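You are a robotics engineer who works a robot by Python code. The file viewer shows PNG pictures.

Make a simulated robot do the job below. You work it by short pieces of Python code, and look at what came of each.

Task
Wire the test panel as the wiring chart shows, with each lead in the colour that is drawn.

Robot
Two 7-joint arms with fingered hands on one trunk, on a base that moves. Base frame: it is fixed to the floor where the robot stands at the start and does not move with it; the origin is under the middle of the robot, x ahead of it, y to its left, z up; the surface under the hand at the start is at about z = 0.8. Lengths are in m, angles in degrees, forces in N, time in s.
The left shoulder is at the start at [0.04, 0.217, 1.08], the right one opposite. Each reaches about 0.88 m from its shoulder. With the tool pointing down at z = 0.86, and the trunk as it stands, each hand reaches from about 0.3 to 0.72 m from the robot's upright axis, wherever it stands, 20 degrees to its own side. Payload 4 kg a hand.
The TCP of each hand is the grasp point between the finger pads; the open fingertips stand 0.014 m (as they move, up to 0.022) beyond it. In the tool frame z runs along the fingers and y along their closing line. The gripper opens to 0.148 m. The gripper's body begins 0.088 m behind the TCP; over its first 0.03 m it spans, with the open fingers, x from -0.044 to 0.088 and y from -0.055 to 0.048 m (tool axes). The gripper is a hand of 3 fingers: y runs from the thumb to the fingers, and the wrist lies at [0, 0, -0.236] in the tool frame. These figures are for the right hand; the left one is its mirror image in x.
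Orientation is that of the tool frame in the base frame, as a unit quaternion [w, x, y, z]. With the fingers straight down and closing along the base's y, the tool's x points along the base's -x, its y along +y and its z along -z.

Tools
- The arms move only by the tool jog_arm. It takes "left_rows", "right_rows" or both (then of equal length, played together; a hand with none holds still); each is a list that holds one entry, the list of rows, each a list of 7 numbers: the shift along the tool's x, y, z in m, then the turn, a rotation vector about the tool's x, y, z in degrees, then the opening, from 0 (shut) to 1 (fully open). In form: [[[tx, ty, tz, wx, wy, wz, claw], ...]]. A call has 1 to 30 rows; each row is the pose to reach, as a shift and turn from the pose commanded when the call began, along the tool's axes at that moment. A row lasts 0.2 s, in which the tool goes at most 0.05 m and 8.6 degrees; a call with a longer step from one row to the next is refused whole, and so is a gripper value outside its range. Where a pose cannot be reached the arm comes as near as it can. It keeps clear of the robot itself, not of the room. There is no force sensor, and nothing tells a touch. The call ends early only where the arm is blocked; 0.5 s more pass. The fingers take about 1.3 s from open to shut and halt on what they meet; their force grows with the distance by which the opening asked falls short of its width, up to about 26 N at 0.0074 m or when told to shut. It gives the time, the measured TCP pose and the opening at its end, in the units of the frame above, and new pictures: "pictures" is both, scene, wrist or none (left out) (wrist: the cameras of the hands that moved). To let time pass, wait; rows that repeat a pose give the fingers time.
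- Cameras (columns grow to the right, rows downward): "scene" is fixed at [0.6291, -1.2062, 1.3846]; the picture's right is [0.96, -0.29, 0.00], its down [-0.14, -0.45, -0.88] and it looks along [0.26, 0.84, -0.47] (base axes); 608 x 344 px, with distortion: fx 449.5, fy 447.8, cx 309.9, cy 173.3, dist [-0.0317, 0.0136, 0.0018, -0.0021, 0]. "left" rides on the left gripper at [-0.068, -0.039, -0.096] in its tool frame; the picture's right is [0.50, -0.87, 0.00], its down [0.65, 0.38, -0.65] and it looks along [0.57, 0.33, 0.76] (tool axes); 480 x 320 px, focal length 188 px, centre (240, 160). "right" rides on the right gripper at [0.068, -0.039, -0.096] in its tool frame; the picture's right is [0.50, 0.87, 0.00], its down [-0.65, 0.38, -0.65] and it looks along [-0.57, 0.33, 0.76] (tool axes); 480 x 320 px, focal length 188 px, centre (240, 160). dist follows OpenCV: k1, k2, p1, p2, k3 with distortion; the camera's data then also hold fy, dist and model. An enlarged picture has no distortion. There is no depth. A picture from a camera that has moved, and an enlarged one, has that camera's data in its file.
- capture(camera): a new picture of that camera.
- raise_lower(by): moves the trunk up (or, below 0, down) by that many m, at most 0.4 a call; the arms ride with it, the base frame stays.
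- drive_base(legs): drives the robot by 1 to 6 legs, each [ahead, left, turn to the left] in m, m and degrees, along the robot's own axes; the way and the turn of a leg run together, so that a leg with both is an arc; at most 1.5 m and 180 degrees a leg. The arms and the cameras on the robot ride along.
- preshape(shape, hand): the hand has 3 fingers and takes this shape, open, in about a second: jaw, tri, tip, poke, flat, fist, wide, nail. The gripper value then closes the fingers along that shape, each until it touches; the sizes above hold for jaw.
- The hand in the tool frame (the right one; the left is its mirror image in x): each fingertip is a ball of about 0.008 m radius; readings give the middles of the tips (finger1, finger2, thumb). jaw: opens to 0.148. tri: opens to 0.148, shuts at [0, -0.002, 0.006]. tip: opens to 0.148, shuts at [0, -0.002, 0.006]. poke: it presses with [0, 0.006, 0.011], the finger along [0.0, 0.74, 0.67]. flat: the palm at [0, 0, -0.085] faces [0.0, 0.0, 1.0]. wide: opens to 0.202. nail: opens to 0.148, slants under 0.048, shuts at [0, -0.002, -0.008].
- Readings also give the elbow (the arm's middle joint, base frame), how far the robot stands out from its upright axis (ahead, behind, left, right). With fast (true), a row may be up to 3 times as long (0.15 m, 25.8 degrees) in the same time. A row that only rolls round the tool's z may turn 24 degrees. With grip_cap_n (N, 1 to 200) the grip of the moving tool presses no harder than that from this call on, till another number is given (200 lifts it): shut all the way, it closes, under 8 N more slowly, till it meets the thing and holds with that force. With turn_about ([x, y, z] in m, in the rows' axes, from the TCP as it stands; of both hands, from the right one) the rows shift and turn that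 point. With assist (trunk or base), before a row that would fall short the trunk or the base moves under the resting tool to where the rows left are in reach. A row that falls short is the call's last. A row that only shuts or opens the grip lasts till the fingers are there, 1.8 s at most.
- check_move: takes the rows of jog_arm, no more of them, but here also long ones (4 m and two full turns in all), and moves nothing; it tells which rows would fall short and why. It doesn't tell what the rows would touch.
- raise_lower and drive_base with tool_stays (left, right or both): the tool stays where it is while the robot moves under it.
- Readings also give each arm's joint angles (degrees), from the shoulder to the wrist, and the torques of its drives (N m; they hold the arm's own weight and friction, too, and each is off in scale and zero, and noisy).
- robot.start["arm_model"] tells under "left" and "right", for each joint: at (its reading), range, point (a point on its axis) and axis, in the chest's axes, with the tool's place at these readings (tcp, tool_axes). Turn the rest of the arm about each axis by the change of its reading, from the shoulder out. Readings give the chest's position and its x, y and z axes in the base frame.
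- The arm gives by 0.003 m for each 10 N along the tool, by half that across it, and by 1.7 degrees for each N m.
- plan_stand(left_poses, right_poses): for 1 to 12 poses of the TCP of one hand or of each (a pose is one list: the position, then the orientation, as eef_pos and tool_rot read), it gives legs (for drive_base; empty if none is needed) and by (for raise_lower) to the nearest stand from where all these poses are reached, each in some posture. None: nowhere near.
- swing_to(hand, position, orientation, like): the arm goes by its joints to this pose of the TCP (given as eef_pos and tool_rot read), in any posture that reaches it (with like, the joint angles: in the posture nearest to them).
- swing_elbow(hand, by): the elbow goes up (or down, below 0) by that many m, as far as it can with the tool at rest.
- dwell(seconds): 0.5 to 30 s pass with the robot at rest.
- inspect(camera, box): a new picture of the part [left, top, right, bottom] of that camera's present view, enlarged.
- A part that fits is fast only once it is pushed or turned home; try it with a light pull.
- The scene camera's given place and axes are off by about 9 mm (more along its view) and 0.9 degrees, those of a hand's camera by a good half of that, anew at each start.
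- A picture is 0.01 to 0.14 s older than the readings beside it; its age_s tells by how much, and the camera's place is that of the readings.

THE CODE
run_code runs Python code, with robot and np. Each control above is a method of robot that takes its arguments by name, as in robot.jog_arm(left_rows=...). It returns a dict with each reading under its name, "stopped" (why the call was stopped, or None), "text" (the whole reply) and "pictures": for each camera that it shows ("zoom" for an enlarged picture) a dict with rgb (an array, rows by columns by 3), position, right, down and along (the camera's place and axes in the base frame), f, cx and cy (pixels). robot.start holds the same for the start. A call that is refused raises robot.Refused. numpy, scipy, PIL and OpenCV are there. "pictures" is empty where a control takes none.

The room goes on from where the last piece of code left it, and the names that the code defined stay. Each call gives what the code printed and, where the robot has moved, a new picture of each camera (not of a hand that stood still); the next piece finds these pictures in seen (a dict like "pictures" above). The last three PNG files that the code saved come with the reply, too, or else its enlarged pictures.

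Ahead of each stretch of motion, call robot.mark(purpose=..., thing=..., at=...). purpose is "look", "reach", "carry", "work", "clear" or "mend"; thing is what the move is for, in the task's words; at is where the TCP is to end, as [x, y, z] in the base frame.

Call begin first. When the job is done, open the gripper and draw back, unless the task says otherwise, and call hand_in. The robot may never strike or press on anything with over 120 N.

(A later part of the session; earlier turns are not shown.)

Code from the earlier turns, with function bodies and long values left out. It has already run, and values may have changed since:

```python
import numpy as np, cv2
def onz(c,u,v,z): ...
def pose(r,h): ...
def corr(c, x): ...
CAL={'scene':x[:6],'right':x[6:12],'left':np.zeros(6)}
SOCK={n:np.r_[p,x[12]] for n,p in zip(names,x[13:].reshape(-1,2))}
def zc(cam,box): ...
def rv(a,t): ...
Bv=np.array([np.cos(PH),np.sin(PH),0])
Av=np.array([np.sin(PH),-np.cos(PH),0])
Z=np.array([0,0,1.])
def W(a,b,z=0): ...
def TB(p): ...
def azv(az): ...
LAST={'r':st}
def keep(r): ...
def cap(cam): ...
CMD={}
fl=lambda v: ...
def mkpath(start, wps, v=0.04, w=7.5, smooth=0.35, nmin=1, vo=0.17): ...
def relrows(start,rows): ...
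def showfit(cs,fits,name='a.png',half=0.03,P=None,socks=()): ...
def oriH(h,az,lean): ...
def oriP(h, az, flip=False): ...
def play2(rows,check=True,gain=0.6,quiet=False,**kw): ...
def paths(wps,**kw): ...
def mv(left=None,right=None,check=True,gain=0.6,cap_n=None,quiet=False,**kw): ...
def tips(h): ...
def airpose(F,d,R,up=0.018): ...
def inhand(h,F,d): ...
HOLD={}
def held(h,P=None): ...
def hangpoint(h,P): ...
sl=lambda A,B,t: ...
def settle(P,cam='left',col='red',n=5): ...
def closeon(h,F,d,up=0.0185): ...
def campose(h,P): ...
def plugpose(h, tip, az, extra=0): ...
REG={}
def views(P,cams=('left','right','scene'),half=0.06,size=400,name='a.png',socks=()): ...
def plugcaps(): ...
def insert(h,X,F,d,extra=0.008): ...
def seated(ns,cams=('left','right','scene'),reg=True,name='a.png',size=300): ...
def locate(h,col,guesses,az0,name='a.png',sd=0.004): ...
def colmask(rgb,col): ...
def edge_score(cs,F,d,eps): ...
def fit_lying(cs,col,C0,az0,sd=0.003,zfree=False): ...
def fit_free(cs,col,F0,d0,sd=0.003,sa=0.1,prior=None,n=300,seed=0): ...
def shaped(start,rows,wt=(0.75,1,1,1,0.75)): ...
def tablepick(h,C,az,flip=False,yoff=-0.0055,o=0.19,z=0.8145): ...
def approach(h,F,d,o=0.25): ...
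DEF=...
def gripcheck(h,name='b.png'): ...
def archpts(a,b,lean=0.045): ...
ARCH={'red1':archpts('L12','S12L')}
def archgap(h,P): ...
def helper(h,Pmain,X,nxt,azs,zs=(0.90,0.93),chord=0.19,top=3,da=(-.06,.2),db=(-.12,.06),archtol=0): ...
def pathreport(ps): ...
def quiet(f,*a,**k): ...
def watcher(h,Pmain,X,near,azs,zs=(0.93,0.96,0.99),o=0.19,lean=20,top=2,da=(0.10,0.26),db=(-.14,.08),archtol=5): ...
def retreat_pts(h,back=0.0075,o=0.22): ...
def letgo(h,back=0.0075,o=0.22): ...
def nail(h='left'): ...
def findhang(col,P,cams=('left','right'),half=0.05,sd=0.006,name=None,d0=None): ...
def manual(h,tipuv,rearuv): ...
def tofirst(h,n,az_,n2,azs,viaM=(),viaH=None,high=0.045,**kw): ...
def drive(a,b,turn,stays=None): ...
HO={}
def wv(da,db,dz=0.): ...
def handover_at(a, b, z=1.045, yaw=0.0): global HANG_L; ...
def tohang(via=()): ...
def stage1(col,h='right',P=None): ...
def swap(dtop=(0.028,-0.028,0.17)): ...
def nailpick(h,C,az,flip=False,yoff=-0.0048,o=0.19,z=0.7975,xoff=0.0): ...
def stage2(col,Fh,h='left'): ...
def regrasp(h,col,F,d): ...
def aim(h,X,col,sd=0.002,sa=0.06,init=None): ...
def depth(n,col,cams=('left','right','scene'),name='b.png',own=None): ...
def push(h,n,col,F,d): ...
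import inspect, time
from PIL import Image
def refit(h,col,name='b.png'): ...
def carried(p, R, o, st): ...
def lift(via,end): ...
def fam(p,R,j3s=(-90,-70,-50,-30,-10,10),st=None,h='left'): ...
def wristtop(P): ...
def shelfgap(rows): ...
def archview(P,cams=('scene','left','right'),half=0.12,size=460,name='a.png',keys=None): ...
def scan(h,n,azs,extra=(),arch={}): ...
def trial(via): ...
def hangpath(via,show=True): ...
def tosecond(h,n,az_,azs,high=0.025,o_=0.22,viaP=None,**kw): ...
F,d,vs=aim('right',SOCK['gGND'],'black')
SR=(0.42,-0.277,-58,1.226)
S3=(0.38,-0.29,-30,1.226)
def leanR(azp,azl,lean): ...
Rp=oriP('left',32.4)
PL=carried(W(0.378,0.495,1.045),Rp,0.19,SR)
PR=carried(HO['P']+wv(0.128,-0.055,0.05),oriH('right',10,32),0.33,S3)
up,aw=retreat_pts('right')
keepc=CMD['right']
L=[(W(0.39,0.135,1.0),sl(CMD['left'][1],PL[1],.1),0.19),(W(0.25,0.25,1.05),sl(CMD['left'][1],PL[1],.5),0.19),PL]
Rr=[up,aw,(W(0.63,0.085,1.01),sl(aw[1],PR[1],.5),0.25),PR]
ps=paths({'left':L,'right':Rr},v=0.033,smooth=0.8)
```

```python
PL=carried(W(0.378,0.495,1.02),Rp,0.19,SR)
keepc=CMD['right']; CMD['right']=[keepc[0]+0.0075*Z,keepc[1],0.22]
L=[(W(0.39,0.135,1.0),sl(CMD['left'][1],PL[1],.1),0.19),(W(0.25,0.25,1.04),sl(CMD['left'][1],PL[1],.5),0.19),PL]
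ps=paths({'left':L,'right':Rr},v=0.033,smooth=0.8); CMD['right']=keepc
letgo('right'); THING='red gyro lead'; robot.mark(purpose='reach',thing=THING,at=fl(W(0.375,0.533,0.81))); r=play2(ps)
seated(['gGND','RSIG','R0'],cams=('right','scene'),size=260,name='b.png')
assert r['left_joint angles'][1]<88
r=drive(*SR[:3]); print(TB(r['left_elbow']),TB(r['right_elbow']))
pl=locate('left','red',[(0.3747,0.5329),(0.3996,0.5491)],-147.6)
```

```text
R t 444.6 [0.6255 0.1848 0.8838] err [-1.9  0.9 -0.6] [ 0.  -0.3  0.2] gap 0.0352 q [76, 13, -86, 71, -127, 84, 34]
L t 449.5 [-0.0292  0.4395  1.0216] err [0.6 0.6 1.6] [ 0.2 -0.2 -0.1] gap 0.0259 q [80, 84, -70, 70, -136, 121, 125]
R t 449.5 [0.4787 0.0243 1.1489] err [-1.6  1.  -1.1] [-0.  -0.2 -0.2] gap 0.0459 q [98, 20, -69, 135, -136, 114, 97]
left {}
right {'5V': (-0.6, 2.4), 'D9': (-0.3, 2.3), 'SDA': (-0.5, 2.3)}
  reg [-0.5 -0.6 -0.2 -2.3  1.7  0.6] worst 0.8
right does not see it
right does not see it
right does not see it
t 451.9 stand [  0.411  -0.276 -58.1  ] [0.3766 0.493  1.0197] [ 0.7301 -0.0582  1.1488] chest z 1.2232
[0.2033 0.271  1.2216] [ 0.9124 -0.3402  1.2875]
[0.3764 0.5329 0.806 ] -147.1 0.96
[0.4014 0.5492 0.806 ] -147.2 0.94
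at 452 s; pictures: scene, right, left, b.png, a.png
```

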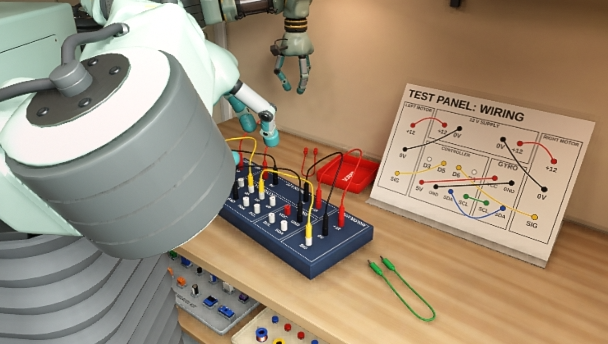

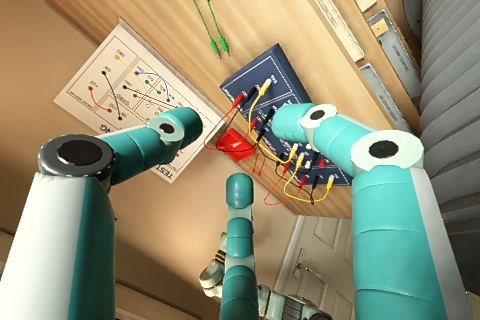

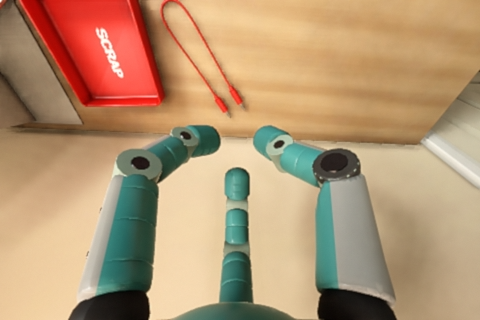

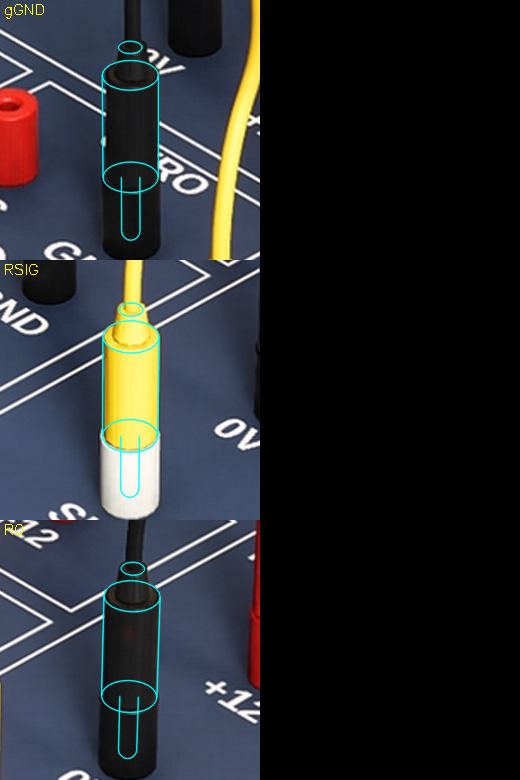

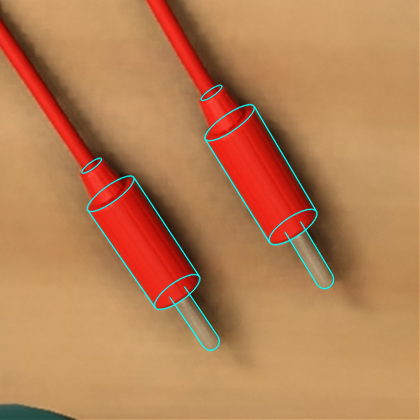

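```python
c=corr(cap('left'),CAL['left']); print([TB(onz(c,*uv,0.80)).round(3).tolist() for uv in[(100,131),(235,138),(400,144)]])
def trunk(by):
    r=keep(robot.raise_lower(by=by))
    for h in('left','right'): CMD[h]=[*pose(r,h),CMD[h][2]]
    REG.clear(); print('t',r['t'],'chest',r['chest position'][2],TB(r['left_eef_pos']),TB(r['right_eef_pos'])); return r
trunk(-0.05); nail(); Rp=oriP('left',32.9)
mv([(W(0.377,0.505,0.915),Rp,0.45),(W(0.378,0.531,0.865),Rp,0.2)],v=0.02,vo=0.12,cap_n=200)
REG.clear(); pl=locate('left','red',[(0.3764,0.5329),(0.4014,0.5492)],-147.1)
```

```text
[[0.641, 0.617, 0.8], [0.376, 0.622, 0.8], [0.032, 0.621, 0.8]]
t 453.3 chest 1.1699 [0.3767 0.492  0.9698] [ 0.7305 -0.0591  1.0987]
L t 457.4 [0.379  0.5332 0.8663] err [1.  2.2 1.3] [ 0.1 -0.1  0. ] gap 0.0297 q [69, 76, -73, 52, -123, 101, 126]
[0.3763 0.5342 0.806 ] -147.1 0.89
[0.401  0.5506 0.806 ] -147.3 0.64
at 457 s; pictures: scene, right, left, a.png
```

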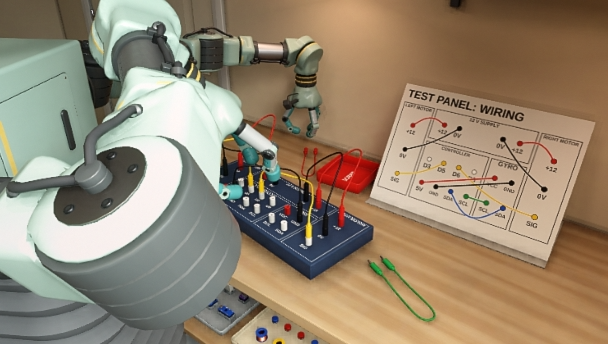

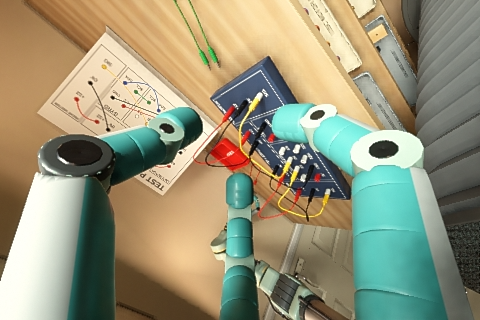

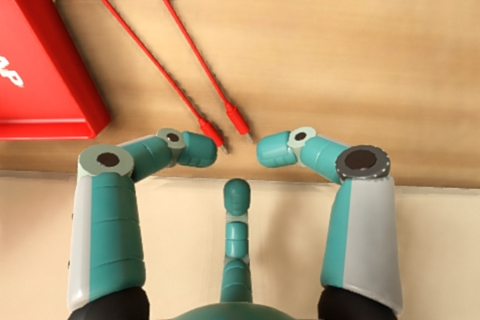

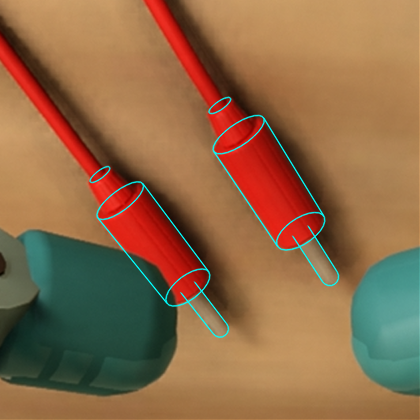

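```python
okp=nailpick('left',pl[0][0],-147.1,flip=True,xoff=0.0); print(okp)
pm,Rm=pose(LAST['r'],'left'); vs=views(pm-0.006*Rm[:,2],('left',),half=0.035,size=400)
```

```text
L t 459.2 [0.3796 0.5361 0.7998] err [-0.4  0.2  2.3] [ 0.1 -0.1  0. ] gap 0.0283 q [60, 70, -71, 43, -117, 91, 125]
[[-18.5, 9.5, -8.0], [19.4, 11.1, -8.6], [0.1, -21.4, -8.5]]
L t 460.1 [0.3796 0.5362 0.7999] err [-0.3  0.3  2.4] [ 0.1 -0.1  0. ] gap 0.0162 q [60, 70, -71, 43, -117, 91, 125]
[[-13.6, 7.6, -7.7], [13.6, 7.9, -8.3], [0.0, -15.9, -8.0]]
L t 461.5 [0.3793 0.5343 0.8326] err [-0.7 -1.6  1.1] [ 0.   0.  -0.2] gap 0.0158 q [64, 73, -72, 48, -120, 95, 126]
[[-13.5, 7.2, -9.3], [11.5, 7.2, -8.3], [0.0, -15.9, -8.0]] separation 23.1
True
at 462 s; pictures: scene, left, a.png
```

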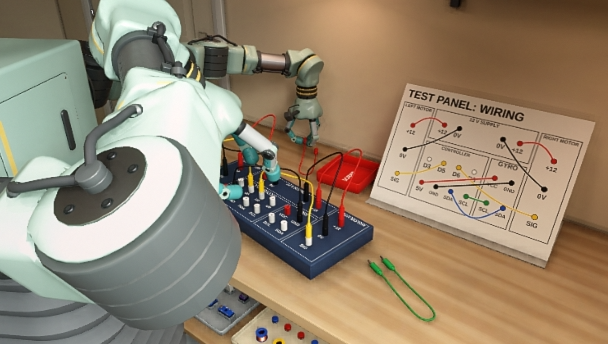

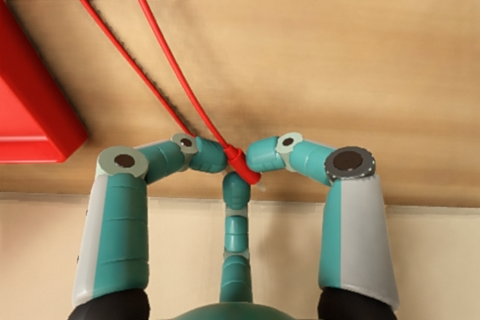

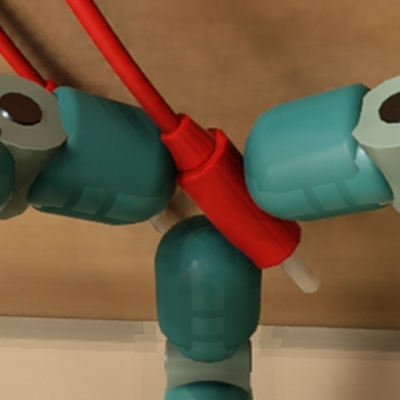

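```python
S3=(0.39,-0.288,-30,1.17)
for p in[(0.385,0.47,0.98),(0.39,0.46,0.96),(0.39,0.48,1.0)]:
    print(p)
    for st in(None,S3): fam(W(*p),leanR(15,-40,0),(-70,),st)
for p,o in[((0.31,0.42,1.09),(5,-50,25)),((0.22,0.35,1.115),(0,-55,32)),((0.22,0.28,1.22),(0,-60,32)),((0.28,0.22,1.35),(0,-65,32)),((0.46,0.215,1.365),(-5,-70,32)),((0.42,0.25,1.07),(-5,-110,25))]:
    print(p,o,wristtop((W(*p),leanR(*o))).round(2)); fam(W(*p),leanR(*o),(-70,),S3)
```

```text
(0.385, 0.47, 0.98)
    [  80   85  -70   77 -137  124  111] [0.2  0.27 1.17]
    [  90   25  -70   23 -151  122   90] [0.28 0.21 1.18]
(0.39, 0.46, 0.96)
    [  76   86  -70   80 -132  119  117] [0.19 0.27 1.17]
    [  87   28  -70   34 -149  122   97] [0.26 0.22 1.16]
(0.39, 0.48, 1.0)
    [  85   82  -70   72 -143  131  105] [0.21 0.28 1.17]
(0.31, 0.42, 1.09) (5, -50, 25) [0.23 0.36 1.3 ]
    [  93   62  -70   84 -126  107  113] [0.05 0.18 1.19]
(0.22, 0.35, 1.115) (0, -55, 32) [0.12 0.28 1.32]
    [  97   82  -70  101 -112  101  109] [-0.05  0.1   1.19]
(0.22, 0.28, 1.22) (0, -60, 32) [0.11 0.22 1.42]
    [ 116   79  -70  102 -117  126  106] [-0.05  0.1   1.22]
(0.28, 0.22, 1.35) (0, -65, 32) [0.17 0.17 1.55]
    [ 133   62  -70   91 -125  148  106] [0.02 0.12 1.31]
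(0.46, 0.215, 1.365) (-5, -70, 32) [0.34 0.17 1.57]
    [ 128   40  -70   84 -116  130  125] [0.15 0.16 1.36]
(0.42, 0.25, 1.07) (-5, -110, 25) [0.33 0.28 1.28]
    [  91   56  -70  101 -106  108  128] [0.08 0.19 1.18]
at 462 s; pictures: none, as the robot has not moved
```

```python
S3=(0.39,-0.285,-31,1.17); handover_at(0.48,0.16,1.10,-31)
HANG_L=(W(0.47,0.215,1.365),leanR(-5,-70,32),0.)
lift([(0.382,0.515,0.90,0.4)],(W(0.385,0.462,0.96),leanR(15,-40,0),0.))
r=drive(*S3[:3],stays='left'); print(np.round(r['left_joint angles']),tips('left'))
```

```text
left post gap 1000 arches {'red1': 63, 'yel2': 137}
L t 463.9 [0.3858 0.4616 0.9601] err [ 0.8 -0.4  0.1] [ 0.1 -0.1  0.3] gap 0.0156 q [77, 87, -71, 80, -132, 118, 117]
[[-13.5, 7.2, -9.3], [12.7, 8.7, -9.4], [0.0, -16.0, -9.0]]
t 468.6 stand [  0.398  -0.288 -30.8  ] [0.3818 0.4643 0.9609] [0.5739 0.0522 1.1004] chest z 1.1707
[  88.   35.  -76.   44. -141.  120.  103.] [[-13.5, 7.2, -9.3], [13.1, 7.0, -8.3], [0.0, -16.0, -9.0]]
at 469 s; pictures: scene, right, left
```

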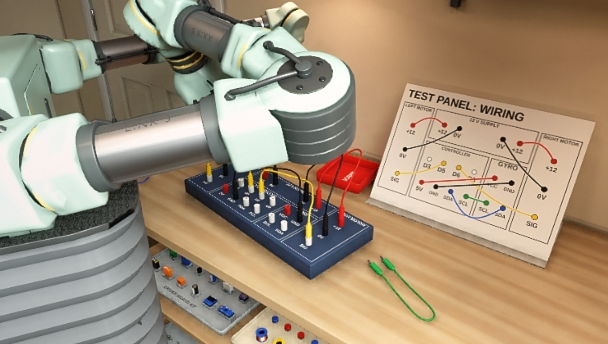

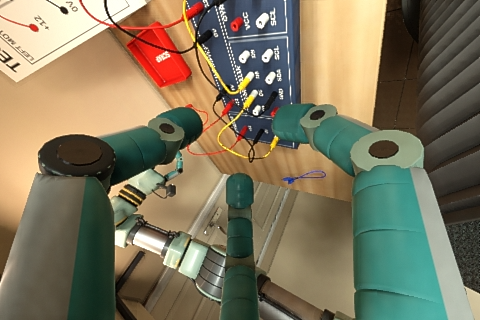

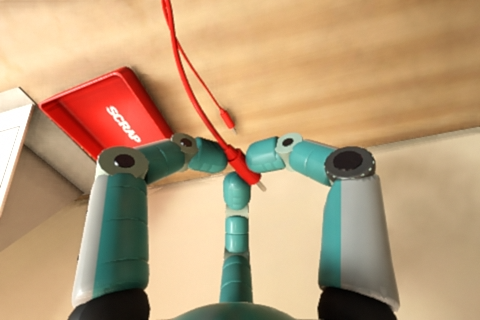

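```python
z=zc('right',[90,235,190,320]); zz=corr(z,CAL['right']); Image.fromarray(cv2.resize((255*(z['rgb']/255.)**0.7).astype(np.uint8),None,fx=2,fy=2,interpolation=cv2.INTER_CUBIC)).save('a.png')
def onb(c,u,v,b):
    d_=c['along']+(u-c['cx'])/c['f']*c['right']+(v-c['cy'])/c['f']*c['down']; t=(b-TB(c['position'])[1])/(d_@Bv); return TB(c['position']+t*d_).round(3)
c=corr(cap('right'),CAL['right']); print(onb(c,117,303,0.62),onb(c,140,262,0.62))
```

```text
[0.087 0.62  1.414] [0.105 0.62  1.284]
at 469 s; pictures: a.png
```

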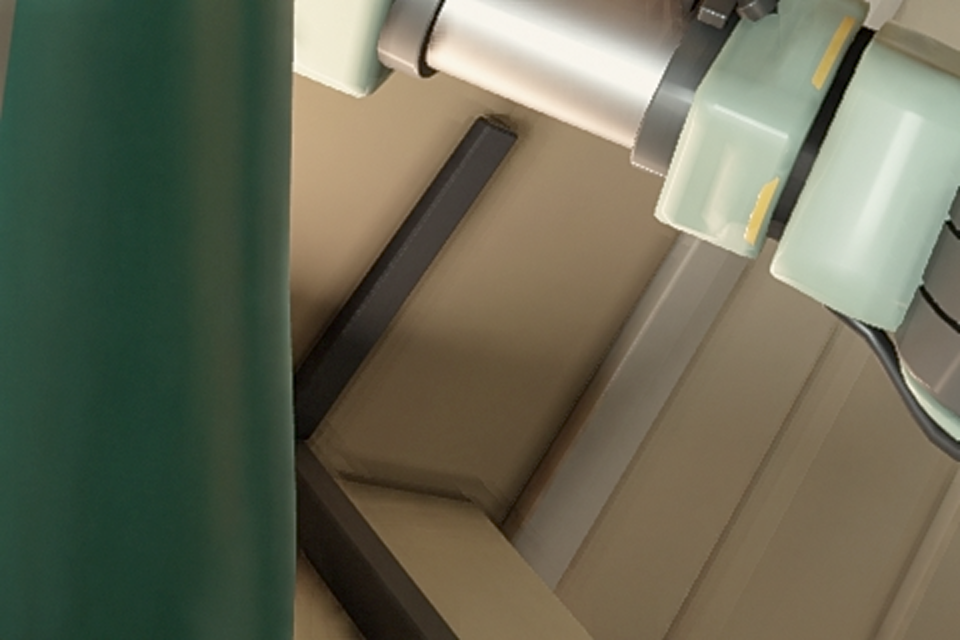

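```python
via=[(W(*p),leanR(*o),0.) for p,o in[((0.345,0.47,1.03),(10,-45,14)),((0.265,0.445,1.085),(5,-50,28)),((0.205,0.36,1.11),(0,-55,33)),((0.205,0.285,1.22),(0,-60,33)),((0.255,0.23,1.355),(0,-65,34))]]
rows=shaped(tuple(CMD['left']),mkpath(CMD['left'],via+[HANG_L],v=0.035,smooth=0.7)); print('shelf gap',shelfgap(rows),len(rows))
f0=np.array([0.013,-0.0035,-0.008]); HOLD['left']=(f0,np.array([1.,0,0]))
for P in rows[2::2]: hp=hangpoint('left',P); print(TB(P[0]).round(3),wristtop(P).round(2),'plug tip',(TB(hp[0])-[0,0,0.016]).round(3))
hp=hangpoint('left',HANG_L); print(TB(hp[0]),hp[1:])
print(robot.check_move(left_rows=[relrows(CMD['left'],rows[::2]+[rows[-1]])])['text'].split('\n')[0])
```

```text
shelf gap 0.018 28
[0.367 0.466 0.987] [0.35 0.45 1.22] plug tip [0.378 0.4   0.694]
[0.332 0.462 1.029] [0.29 0.42 1.26] plug tip [0.34  0.397 0.732]
[0.286 0.444 1.068] [0.21 0.38 1.28] plug tip [0.289 0.381 0.766]
[0.243 0.407 1.095] [0.15 0.34 1.3 ] plug tip [0.243 0.346 0.791]
[0.215 0.361 1.126] [0.11 0.29 1.33] plug tip [0.214 0.3   0.821]
[0.207 0.319 1.172] [0.1  0.25 1.37] plug tip [0.204 0.258 0.867]
[0.214 0.285 1.229] [0.1  0.22 1.43] plug tip [0.211 0.224 0.925]
[0.231 0.258 1.287] [0.12 0.2  1.48] plug tip [0.229 0.196 0.983]
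[0.264 0.238 1.333] [0.15 0.18 1.53] plug tip [0.261 0.176 1.03 ]
[0.317 0.227 1.355] [0.2  0.17 1.55] plug tip [0.312 0.164 1.052]
[0.383 0.221 1.361] [0.26 0.17 1.56] plug tip [0.377 0.159 1.058]
[0.44  0.217 1.364] [0.32 0.17 1.56] plug tip [0.432 0.155 1.061]
[0.467 0.215 1.365] [0.35 0.17 1.56] plug tip [0.458 0.153 1.062]
[0.4613 0.1528 1.0784] (np.float64(-12.941351266452429), np.float64(-1.576385216578618))
every row is in reach
at 469 s; pictures: scene
```

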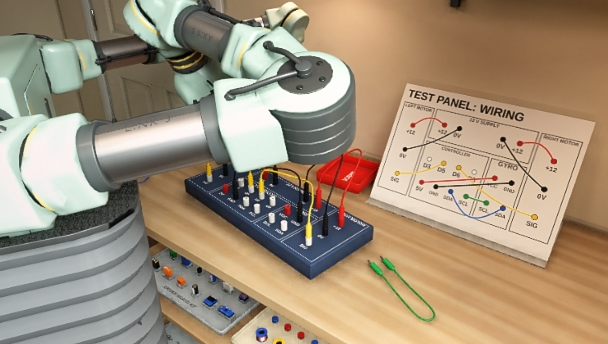

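```python
HANG_L=(W(0.488,0.222,1.37),leanR(-5,-70,32),0.)
rows=shaped(tuple(CMD['left']),mkpath(CMD['left'],via+[HANG_L],v=0.035,smooth=0.7)); print(shelfgap(rows),len(rows))
rr=mkpath(CMD['right'],[(HO['P']+wv(0.128,-0.055),oriH('right',40+HO['yaw'],32),0.33)],nmin=len(rows)); ps={'left':rows,'right':rr}; pathreport(ps)
robot.mark(purpose='carry',thing=THING,at=fl(HANG_L[0])); play2(ps); print(tips('left'))
print(settle(HO['P'],'right','red'))
F,d,s=findhang('red',HO['P'],sd=0.008,name='a.png')
```

```text
0.018 29
left post gap 1000 arches {'red1': 72, 'yel2': 141}
right post gap 1000 arches {'black1': 209, 'black2': 197, 'yel1': 180, 'g': 178}
rows 29 min gap 0.22 chord 0.33 0.487
L t 475.5 [0.4873 0.2193 1.3678] err [-0.7 -2.7 -2.2] [ 0.  -0.2 -0. ] gap 0.0159 q [123, 36, -60, 82, -129, 140, 121]
R t 475.5 [0.5615 0.048  1.0983] err [ 0.1  1.1 -1.7] [-0.2  0.  -0. ] gap 0.046 q [100, 18, -69, 135, -136, 116, 100]
[[-13.0, 7.7, -8.2], [13.1, 7.0, -8.3], [0.0, -16.0, -9.0]]
1
left does not see it
hang [0.4845 0.1562 1.0755] [-2.1  1.6] score [1.29 1.25] spread 0.6
at 478 s; pictures: scene, right, left, a.png
```

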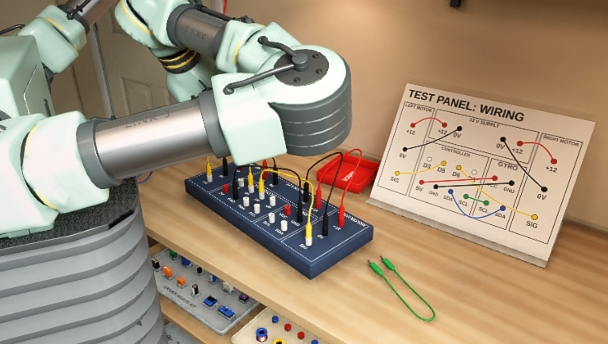

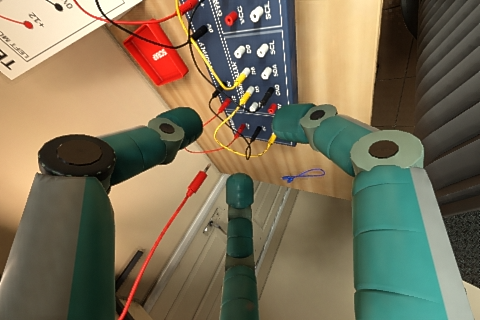

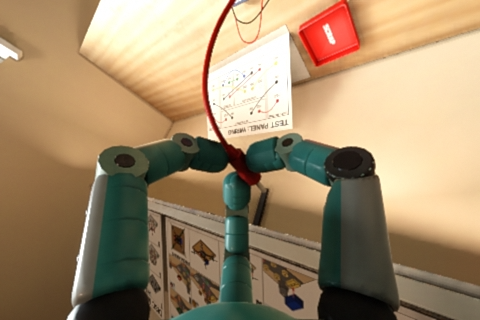

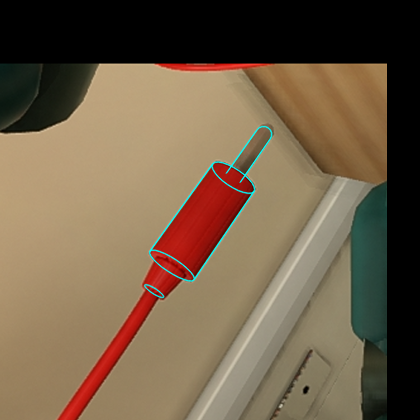

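```python
v1=LAST['hang'][0]
approach('right',F+0.001*Av,d); settle(F,'right','red')
F2,d2,s=findhang('red',F-0.013*d,cams=('right',),sd=0.003,d0=d); v2=LAST['hang'][0]
fits=[fit_free(v1+v2,'red',F2,d2,0.002,0.05,seed=s,n=300) for s in(0,1)]; F3,d3,s3=max(fits,key=lambda t:t[2]); print(TB(F3),s3); showfit(v1+v2,[(F3,d3)],'a.png',0.05,F3-0.01*d3); c,g=inhand('right',F3,d3)
```

```text
R t 479.5 [0.4855 0.1513 1.1   ] err [-1.1 -0.9  0.2] [-0.2  0.1  0.1] gap 0.0359 q [100, 2, -75, 111, -140, 110, 94]
hang [0.4841 0.156  1.0744] [-0.4 -0.9] score [1.3  1.29] spread 1.2
[0.4854 0.155  1.0757] 2.3654595096368434
right F [ 8.6  4.5 22.5] d [0.44 0.28 0.86] axis at tips [ 0.2 -0.9  6. ] grip from front 19.3 tilt from vertical [-1.2  0.6]
at 480 s; pictures: scene, right, a.png
```

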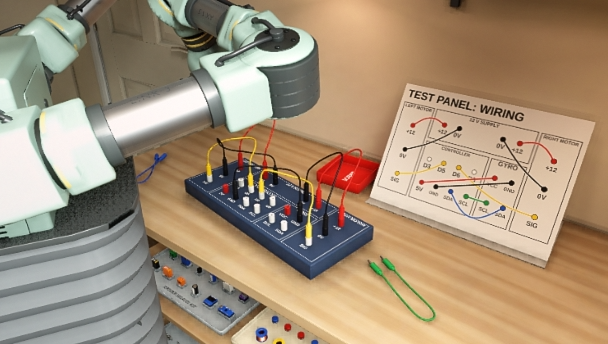

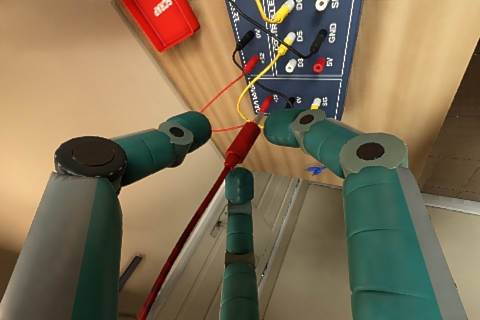

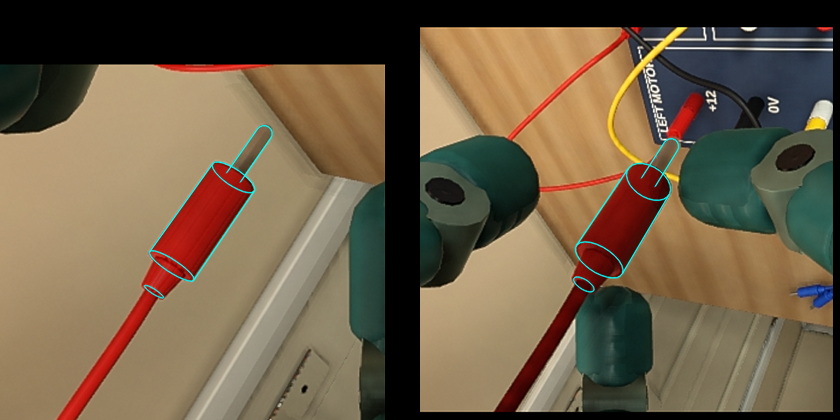

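```python
closeon('right',F3,d3); HOLD['right']=DEF['right']; t=np.array(tips('right')); print(np.linalg.norm(t[:,:2]-t[:,:2].mean(0),axis=1).round(1))
Fq,dq=held('right'); vs=views(Fq-0.008*dq,('right',),half=0.032,size=420,name=None); showfit(vs,[(Fq,dq)],'c.png',0.032,Fq-0.008*dq)
y=HO['yaw']; Rtop=oriH('right',60+y,2); ptop=HO['P']+wv(0.028,-0.028,0.17); Fh=ptop+wv(-0.037,0.031,-0.241); print(TB(ptop),TB(Fh))
Rrel=leanR(-5,-115,28); prel=W(0.43,0.24,1.105)
L=[(W(0.375,0.245,1.25),sl(CMD['left'][1],Rrel,.5),0.),(prel,Rrel,0.)]; Rr=[(W(0.535,0.115,1.17),sl(CMD['right'][1],Rtop,.5),0.),(ptop,Rtop,0.)]
ps=paths({'left':L,'right':Rr},v=0.03,smooth=1.2); pathreport(ps); print(shelfgap(ps['left']),[round(np.linalg.norm(a[0]-b[0]),3) for a,b in zip(ps['left'],ps['right'])])
print(robot.check_move(**{k+'_rows':[relrows(CMD[k],v)] for k,v in ps.items()})['text'].split('\n')[0])
```

```text
R t 481.7 [0.4876 0.1513 1.0989] err [ 0.9 -0.7 -0.4] [-0. -0. -0.] gap 0.0111 q [100, 2, -75, 111, -140, 110, 95]
[[10.1, 5.8, 4.7], [-10.2, 5.6, 4.6], [0.1, -12.4, 5.4]]
[11.8 11.8 12.1]
[0.4896 0.1216 1.27  ] [0.4738 0.1672 1.029 ]
left post gap 1000 arches {'red1': 123, 'yel2': 98, 'black1': 107, 'g': 140, 'yel1': 177}
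right post gap 1000 arches {'red1': 200, 'black1': 136, 'black2': 193, 'yel1': 162, 'yel2': 151, 'g': 128}
rows 12 min gap 0.092 chord 0.171 0.262
0.011 [np.float64(0.262), np.float64(0.237), np.float64(0.218), np.float64(0.207), np.float64(0.201), np.float64(0.195), np.float64(0.185), np.float64(0.174), np.float64(0.171), np.float64(0.178), np.float64(0.197), np.float64(0.212)]
every row is in reach
at 482 s; pictures: scene, right, c.png
```

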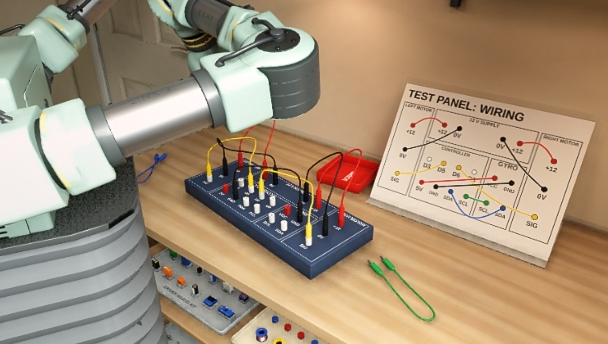

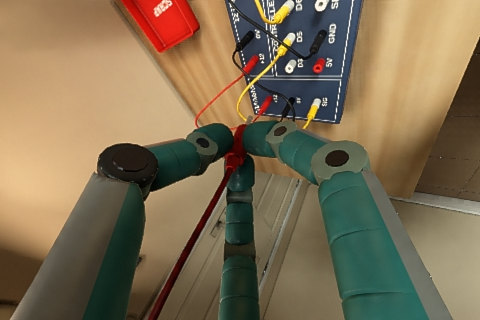

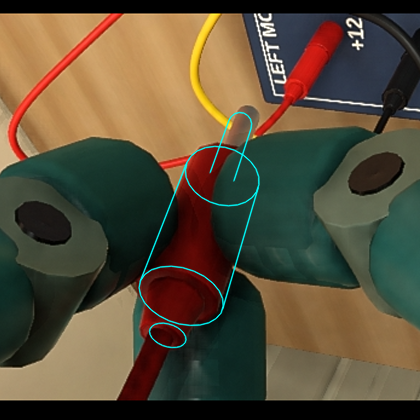

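```python
Rrel=leanR(-5,-100,28); prel=W(0.43,0.235,1.10)
L=[(W(0.385,0.225,1.24),sl(CMD['left'][1],Rrel,.4),0.),(prel,Rrel,0.)]
ps=paths({'left':L,'right':Rr},v=0.03,smooth=1.2); g,ch=pathreport(ps); print(shelfgap(ps['left'])); assert g>0.03
RL2=oriH('left',-45+y,32); pl_=airpose(Fh,-Z,RL2,0.017); stby=(pl_+0.085*azv(-45+y)+0.012*Z,RL2,0.36); print(TB(stby[0])); fam(stby[0],RL2,(-70,-50))
print(archgap('left',(stby[0],RL2,1.0)),archgap('left',(pl_,RL2,0.33)))
robot.mark(purpose='reach',thing='other plug of the '+THING,at=fl(pl_)); play2(ps); print(tips('left'),tips('right'))
```

```text
left post gap 1000 arches {'red1': 122, 'black1': 101, 'yel2': 93, 'g': 134, 'yel1': 173}
right post gap 1000 arches {'red1': 200, 'black1': 136, 'black2': 193, 'yel1': 162, 'yel2': 151, 'g': 128}
rows 12 min gap 0.079 chord 0.16 0.261
0.046
[0.3883 0.1459 1.0631]
    [  94   73  -70  143 -110   89   60] [-0.    0.14  1.19]
    [  78   71  -50  143 -114   98   57] [0.01 0.15 1.16]
{'red1': 122, 'black1': 91, 'yel2': 82, 'g': 133} {'red1': 136, 'black1': 61, 'black2': 158, 'yel1': 113, 'yel2': 82, 'g': 72}
L t 485.6 [0.4286 0.2351 1.1008] err [-1.4  0.1  0.8] [-0.1 -0.1 -0.1] gap 0.016 q [80, 55, -46, 110, -118, 121, 131]
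R t 485.6 [0.4897 0.1202 1.2684] err [ 0.1 -1.3 -1.6] [0.1 0.  0. ] gap 0.0111 q [130, -9, -83, 60, -105, 135, 28]
[[-12.3, 7.5, -9.1], [13.3, 6.8, -8.5], [0.0, -16.0, -9.0]] [[10.1, 5.8, 4.7], [-10.2, 5.6, 4.6], [0.1, -12.4, 5.4]]
at 486 s; pictures: scene, right, left
```

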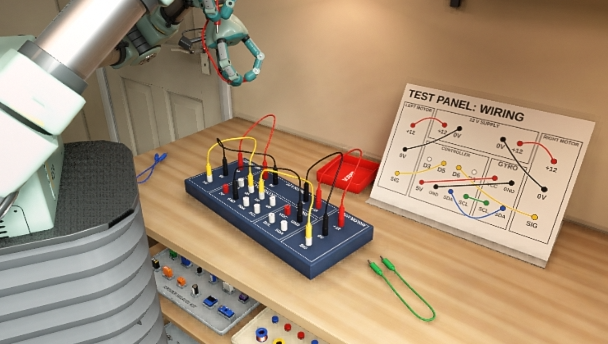

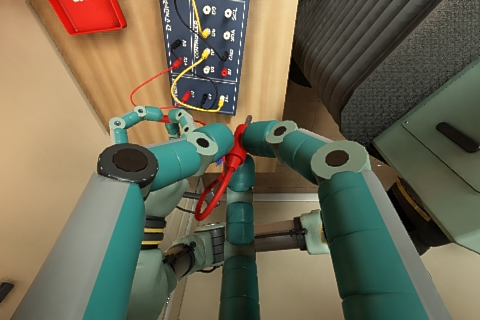

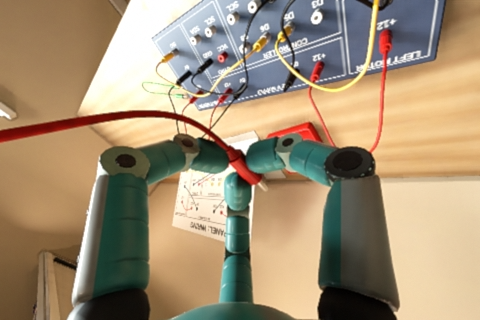

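```python
stby=(pl_+0.09*azv(-97)+0.012*Z,RL2,0.4); print(TB(stby[0])); fam(stby[0],RL2,(-70,-50))
play2({'left':[(CMD['left'][0],CMD['left'][1],0.4)]},grip_cap_n=200)
mv([(W(0.385,0.222,1.095),sl(CMD['left'][1],RL2,.3),0.4),stby],v=0.02,w=8,smooth=0.8)
keep(robot.preshape(shape='tip',hand='left')); CMD['left'][2]=1.0
print(settle(Fh,'left','red',8))
F,d,s=findhang('red',Fh+0.013*Z,sd=0.007,name='a.png'); inhand('left',F,d)
```

```text
[0.3814 0.1774 1.0631]
    [  93   75  -70  137 -109   89   53] [-0.01  0.14  1.18]
    [  76   72  -50  137 -114   98   50] [0.   0.15 1.15]
L t 487.2 [0.4286 0.2351 1.1008] err [-0.6  0.   0.3] [-0.  -0.  -0.1] gap 0.0585 q [80, 55, -46, 110, -118, 121, 131]
L t 490.9 [0.3822 0.1767 1.0634] err [ 0.8 -0.7  0.3] [-0.   0.   0.1] gap 0.0586 q [75, 72, -48, 138, -114, 98, 50]
1
hang [0.458  0.1468 1.024 ] [-1.7  4.9] score [1.19 0.91] spread 12.8
left F [54.2 23.3 68.6] d [-0.51  0.19  0.84] axis at tips [92.   9.4  6. ] grip from front 74.4 tilt from vertical [-1.7  4.9]
at 492 s; pictures: scene, left, a.png
```

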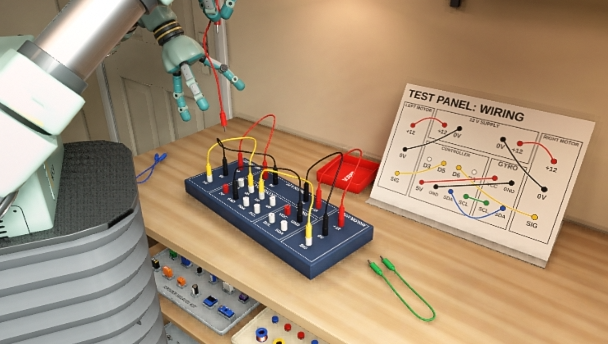

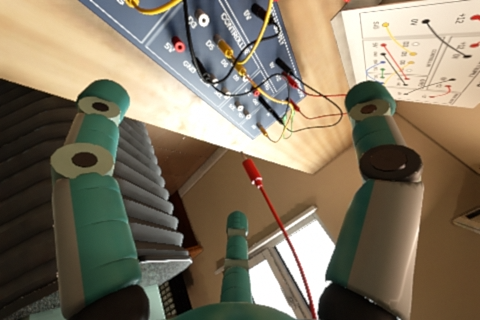

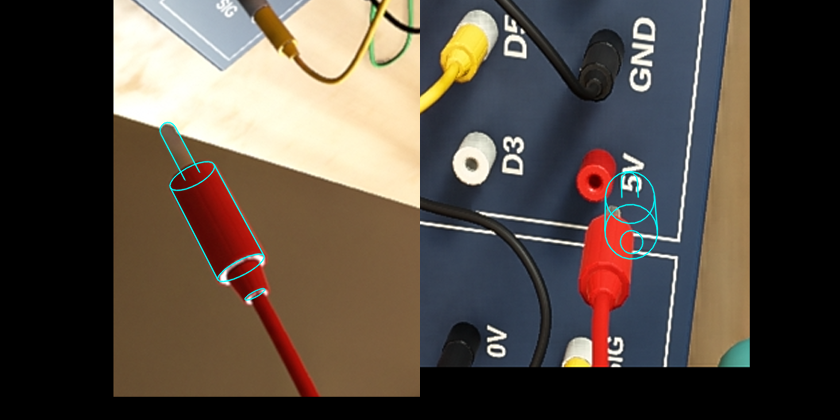

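```python
time.sleep(3.7)
F,d,s=findhang('red',W(0.450,0.153,1.040),cams=('left','right','scene'),sd=0.005,name='a.png'); inhand('left',F,d)
```

```text
hang [0.4502 0.1516 1.03  ] [3.5 1.3] score [1.97 1.96] spread 0.9
left F [48.9 18.8 60.1] d [-0.41  0.23  0.88] axis at tips [74.3  4.8  6. ] grip from front 61.4 tilt from vertical [3.5 1.3]
at 492 s; pictures: a.png
```

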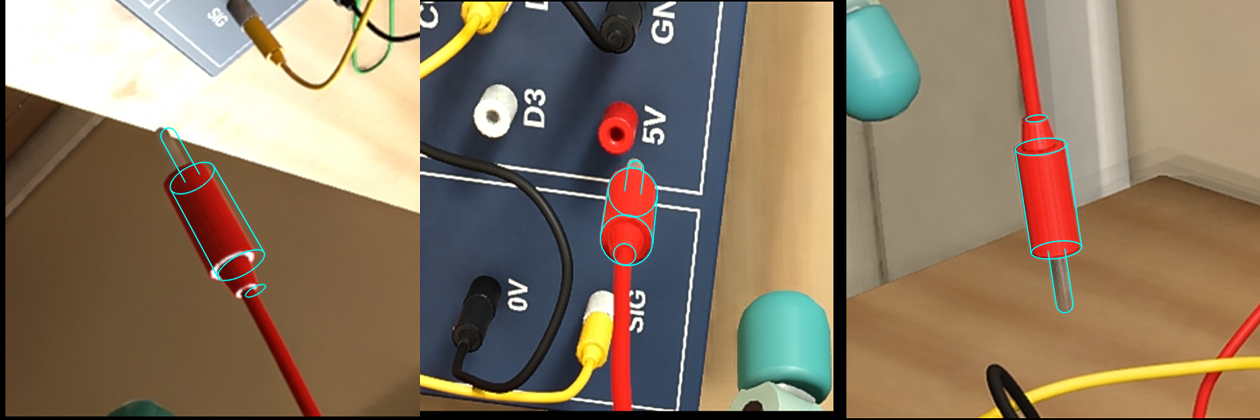

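```python
R=CMD['left'][1]; pm,_=pose(LAST['r'],'left'); pg=airpose(F,d,R,0.0175)+(CMD['left'][0]-pm); low=azv(-45+HO['yaw'])
mv([(pg+0.02*low,R,0.55),(pg,R,0.27)],v=0.02,vo=0.16)
settle(F,'left','red'); F2,d2,s=findhang('red',F-0.013*d,cams=('left','right'),sd=0.003,d0=d); c,g=inhand('left',F2,d2); assert s>1.0 and np.linalg.norm(c[:2])<0.010
closeon('left',0.8*F2+0.2*F,d2,0.0175); print(gripcheck('left'))
```

```text
L t 493.8 [0.4459 0.1516 1.0514] err [ 0.3  0.8 -0.9] [-0.   0.2  0. ] gap 0.0519 q [78, 59, -53, 140, -124, 103, 62]
hang [0.4501 0.1513 1.0305] [1.7 0.2] score [1.4 1.4] spread 0.0
left F [-6.   4.9 19.9] d [-0.44  0.25  0.86] axis at tips [1.  0.9 6. ] grip from front 16.0 tilt from vertical [1.7 0.2]
L t 496.3 [0.4465 0.1496 1.0523] err [ 0.1 -0.6 -1. ] [-0.   0.1  0. ] gap 0.0094 q [78, 58, -53, 140, -124, 103, 62]
[[-10.4, 6.0, 4.6], [9.2, 5.9, 4.7], [0.1, -10.2, 4.8]]
tip radii [11.4 11.  10.8]
True
at 496 s; pictures: scene, left, b.png
```

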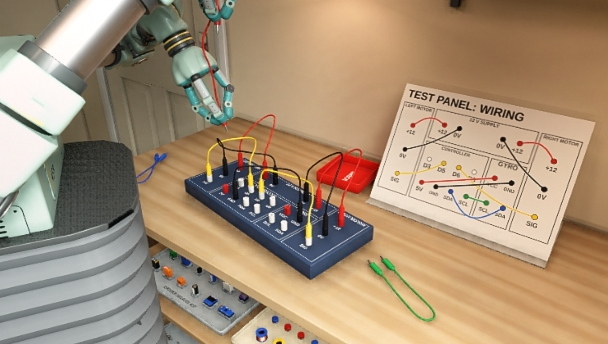

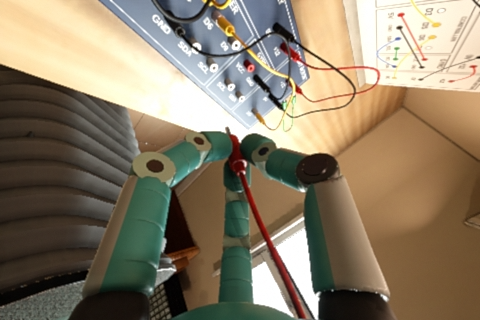

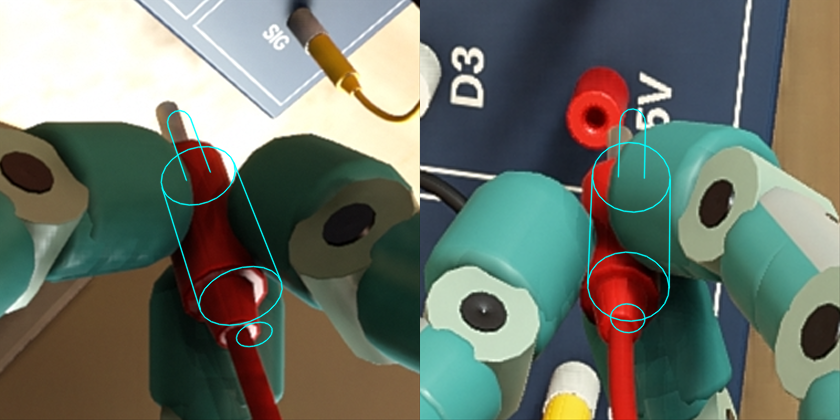

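```python
manual('left',[(168,112),(199,137)],[(238,333),(202,330)])
AV=archview(W(0.47,0.20,0.92),half=0.17,cams=('scene','right'),size=640,name='a.png',keys=('black1','yel2','g','yel1'))
scan('left','5V',(-60,-65,-70,-75,-80,-90))
for az in(-65,-75,-85):
    P=plugpose('left',SOCK['5V']-0.018*Z,az); print(az,TB(campose('left',P)['position']).round(3)); fam(*plugpose('left',SOCK['5V']+0.02*Z,az),(-70,-50))
```

```text
len 47.2 res [0.9 0.9] [0.9 0.9]
left F [-5.8  3.6 22.4] d [-0.24  0.14  0.96] axis at tips [-1.8  1.3  6. ] grip from front 17.0 tilt from vertical [15.4  3.7]
   left 5V -60 1.1 open -1.3 {'black1': -4, 'yel2': 9, 'g': 6}
   left 5V -65 3.4 open 1.4 {'black1': -5, 'yel2': 7, 'g': 8}
   left 5V -70 5.7 open 3.8 {'black1': -6, 'yel2': 5, 'g': 10}
   left 5V -75 8.2 open 6.1 {'black1': -7, 'yel2': 4, 'g': 13}
   left 5V -80 10.4 open 8.2 {'black1': -9, 'yel2': 4}
   left 5V -90 9.7 open 6.5 {'black1': -7, 'yel2': 1}
-65 [0.319 0.214 0.961]
    [  69   58  -70  134 -139  105   66] [0.08 0.19 1.1 ]
    [  54   53  -50  134 -150  122   53] [0.09 0.18 1.05]
-75 [0.327 0.229 0.961]
    [  69   59  -70  132 -135  102   55] [0.07 0.18 1.1 ]
    [  54   54  -50  132 -145  118   43] [0.09 0.17 1.05]
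-85 [0.337 0.243 0.961]
    [  70   60  -70  130 -131  100   43] [0.07 0.18 1.11]
    [  55   55  -50  130 -141  116   33] [0.08 0.17 1.05]
at 496 s; pictures: a.png
```

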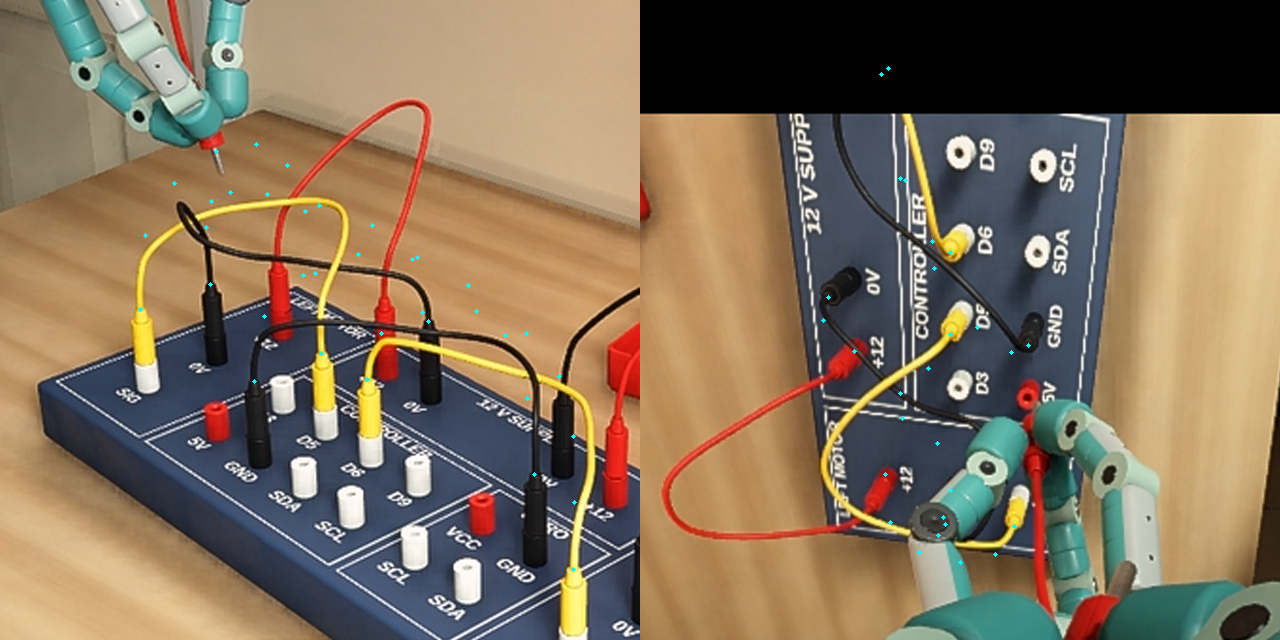

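```python
ARCH['g']=archpts('GND','gGND',0.06); ARCH['yel2']=archpts('LSIG','D5',0.06)
def tofirst2(h,n,az_,n2,azs,viaM,viaH,**kw):
    o='left' if h=='right' else 'right'; X=SOCK[n]; PM=(*plugpose(h,X+0.011*Z,az_),0.); PH_=helper(o,PM,X,SOCK[n2],azs,**kw)
    A=[(W(*v),sl(CMD[h][1],PM[1],min(1,(i+1.2)/len(viaM))),0.) for i,v in enumerate(viaM)]+[PM]
    B=[(W(*v),sl(CMD[o][1],PH_[1],(i+1.3)/(len(viaH)+1)),0.) for i,v in enumerate(viaH)]
    ps=paths({h:A,o:B+[PH_]},v=0.033,smooth=0.8); g,ch=pathreport(ps)
    print(robot.check_move(**{k+'_rows':[relrows(CMD[k],v)] for k,v in ps.items()})['text'].split('\n')[0])
    for k in ps: print([TB(p[0]).round(3).tolist() for p in ps[k]])
    return ps,g,ch
ps,g,ch=tofirst2('left','5V',-76,'VCC',(25,10,40),viaM=[(0.432,0.148,1.0),(0.41,0.152,0.935)],viaH=[(0.55,0.085,1.16),(0.575,0.09,1.03)],chord=0.19,archtol=3,db=(-.12,-0.01))
```

```text
7.5 [0.566 0.092 0.9  ] 25 clear 4.9 angle 84 gap 0.091 {'black1': 146, 'red2': 136, 'black2': 108, 'yel1': 68, 'yel2': 144, 'g': 76}
6.9 [0.546 0.132 0.93 ] 10 clear 4.8 angle 87 gap 0.07 {'black1': 98, 'red2': 126, 'black2': 105, 'yel1': 61, 'yel2': 104, 'g': 62}
5.9 [0.546 0.132 0.9  ] 10 clear 3.0 angle 88 gap 0.059 {'black1': 93, 'red2': 113, 'black2': 99, 'yel1': 49, 'yel2': 96, 'g': 51}
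left post gap 16.8 arches {'red1': 61, 'black1': -11, 'black2': 182, 'yel1': 71, 'yel2': 11, 'g': 18}
right post gap 76.1 arches {'g': 76, 'black1': 146, 'black2': 108, 'yel1': 68, 'red2': 136, 'yel2': 144}
rows 12 min gap 0.07 chord 0.181 0.218
every row is in reach
[[0.444, 0.15, 1.045], [0.441, 0.149, 1.032], [0.437, 0.149, 1.018], [0.433, 0.149, 1.004], [0.428, 0.149, 0.99], [0.424, 0.15, 0.977], [0.42, 0.151, 0.963], [0.416, 0.153, 0.95], [0.413, 0.157, 0.937], [0.412, 0.163, 0.925], [0.411, 0.171, 0.914], [0.41, 0.175, 0.907]]
[[0.498, 0.116, 1.254], [0.513, 0.107, 1.228], [0.527, 0.099, 1.201], [0.541, 0.091, 1.174], [0.552, 0.087, 1.145], [0.559, 0.087, 1.114], [0.565, 0.088, 1.083], [0.57, 0.089, 1.052], [0.573, 0.09, 1.02], [0.572, 0.09, 0.989], [0.569, 0.091, 0.957], [0.568, 0.091, 0.939]]
at 496 s; pictures: scene
```

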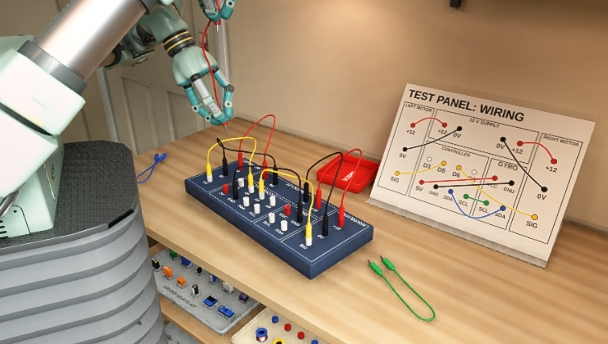

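```python
robot.mark(purpose='carry',thing=THING+' to the 5V socket',at=fl(ps['left'][-1][0])); play2(ps)
F,d,vs=aim('left',SOCK['5V'],'red')
```

```text
L t 499.8 [0.4104 0.1743 0.9072] err [-0.  -0.7 -0.3] [-0.2 -0.3 -0.2] gap 0.0094 q [68, 60, -69, 133, -136, 101, 54]
R t 499.8 [0.567  0.0894 0.9389] err [-0.9 -1.3 -0.5] [-0.   0.2 -0.1] gap 0.0112 q [85, 16, -84, 118, -136, 103, 74]
left 3 sockets [ 1.1 -1.6 -0.1  0.7  0.2  0.1]
right 6 sockets [-0.1 -1.6 -0.4 -1.3  0.1  0.6]
  left ring 4.3 [-0.2  0.1]  right ring 4.6 [-0.1  0. ]  scene ring 0.6 [ 0.5 -1.2]
tip-socket [ 1.2 -0.2 11.6] tilt [ 4.  -0.5] scores [1.01 1.02 1.04 1.06] spread [0.3 0.4 0.2 0. ]
at 500 s; pictures: scene, right, left, a.png
```

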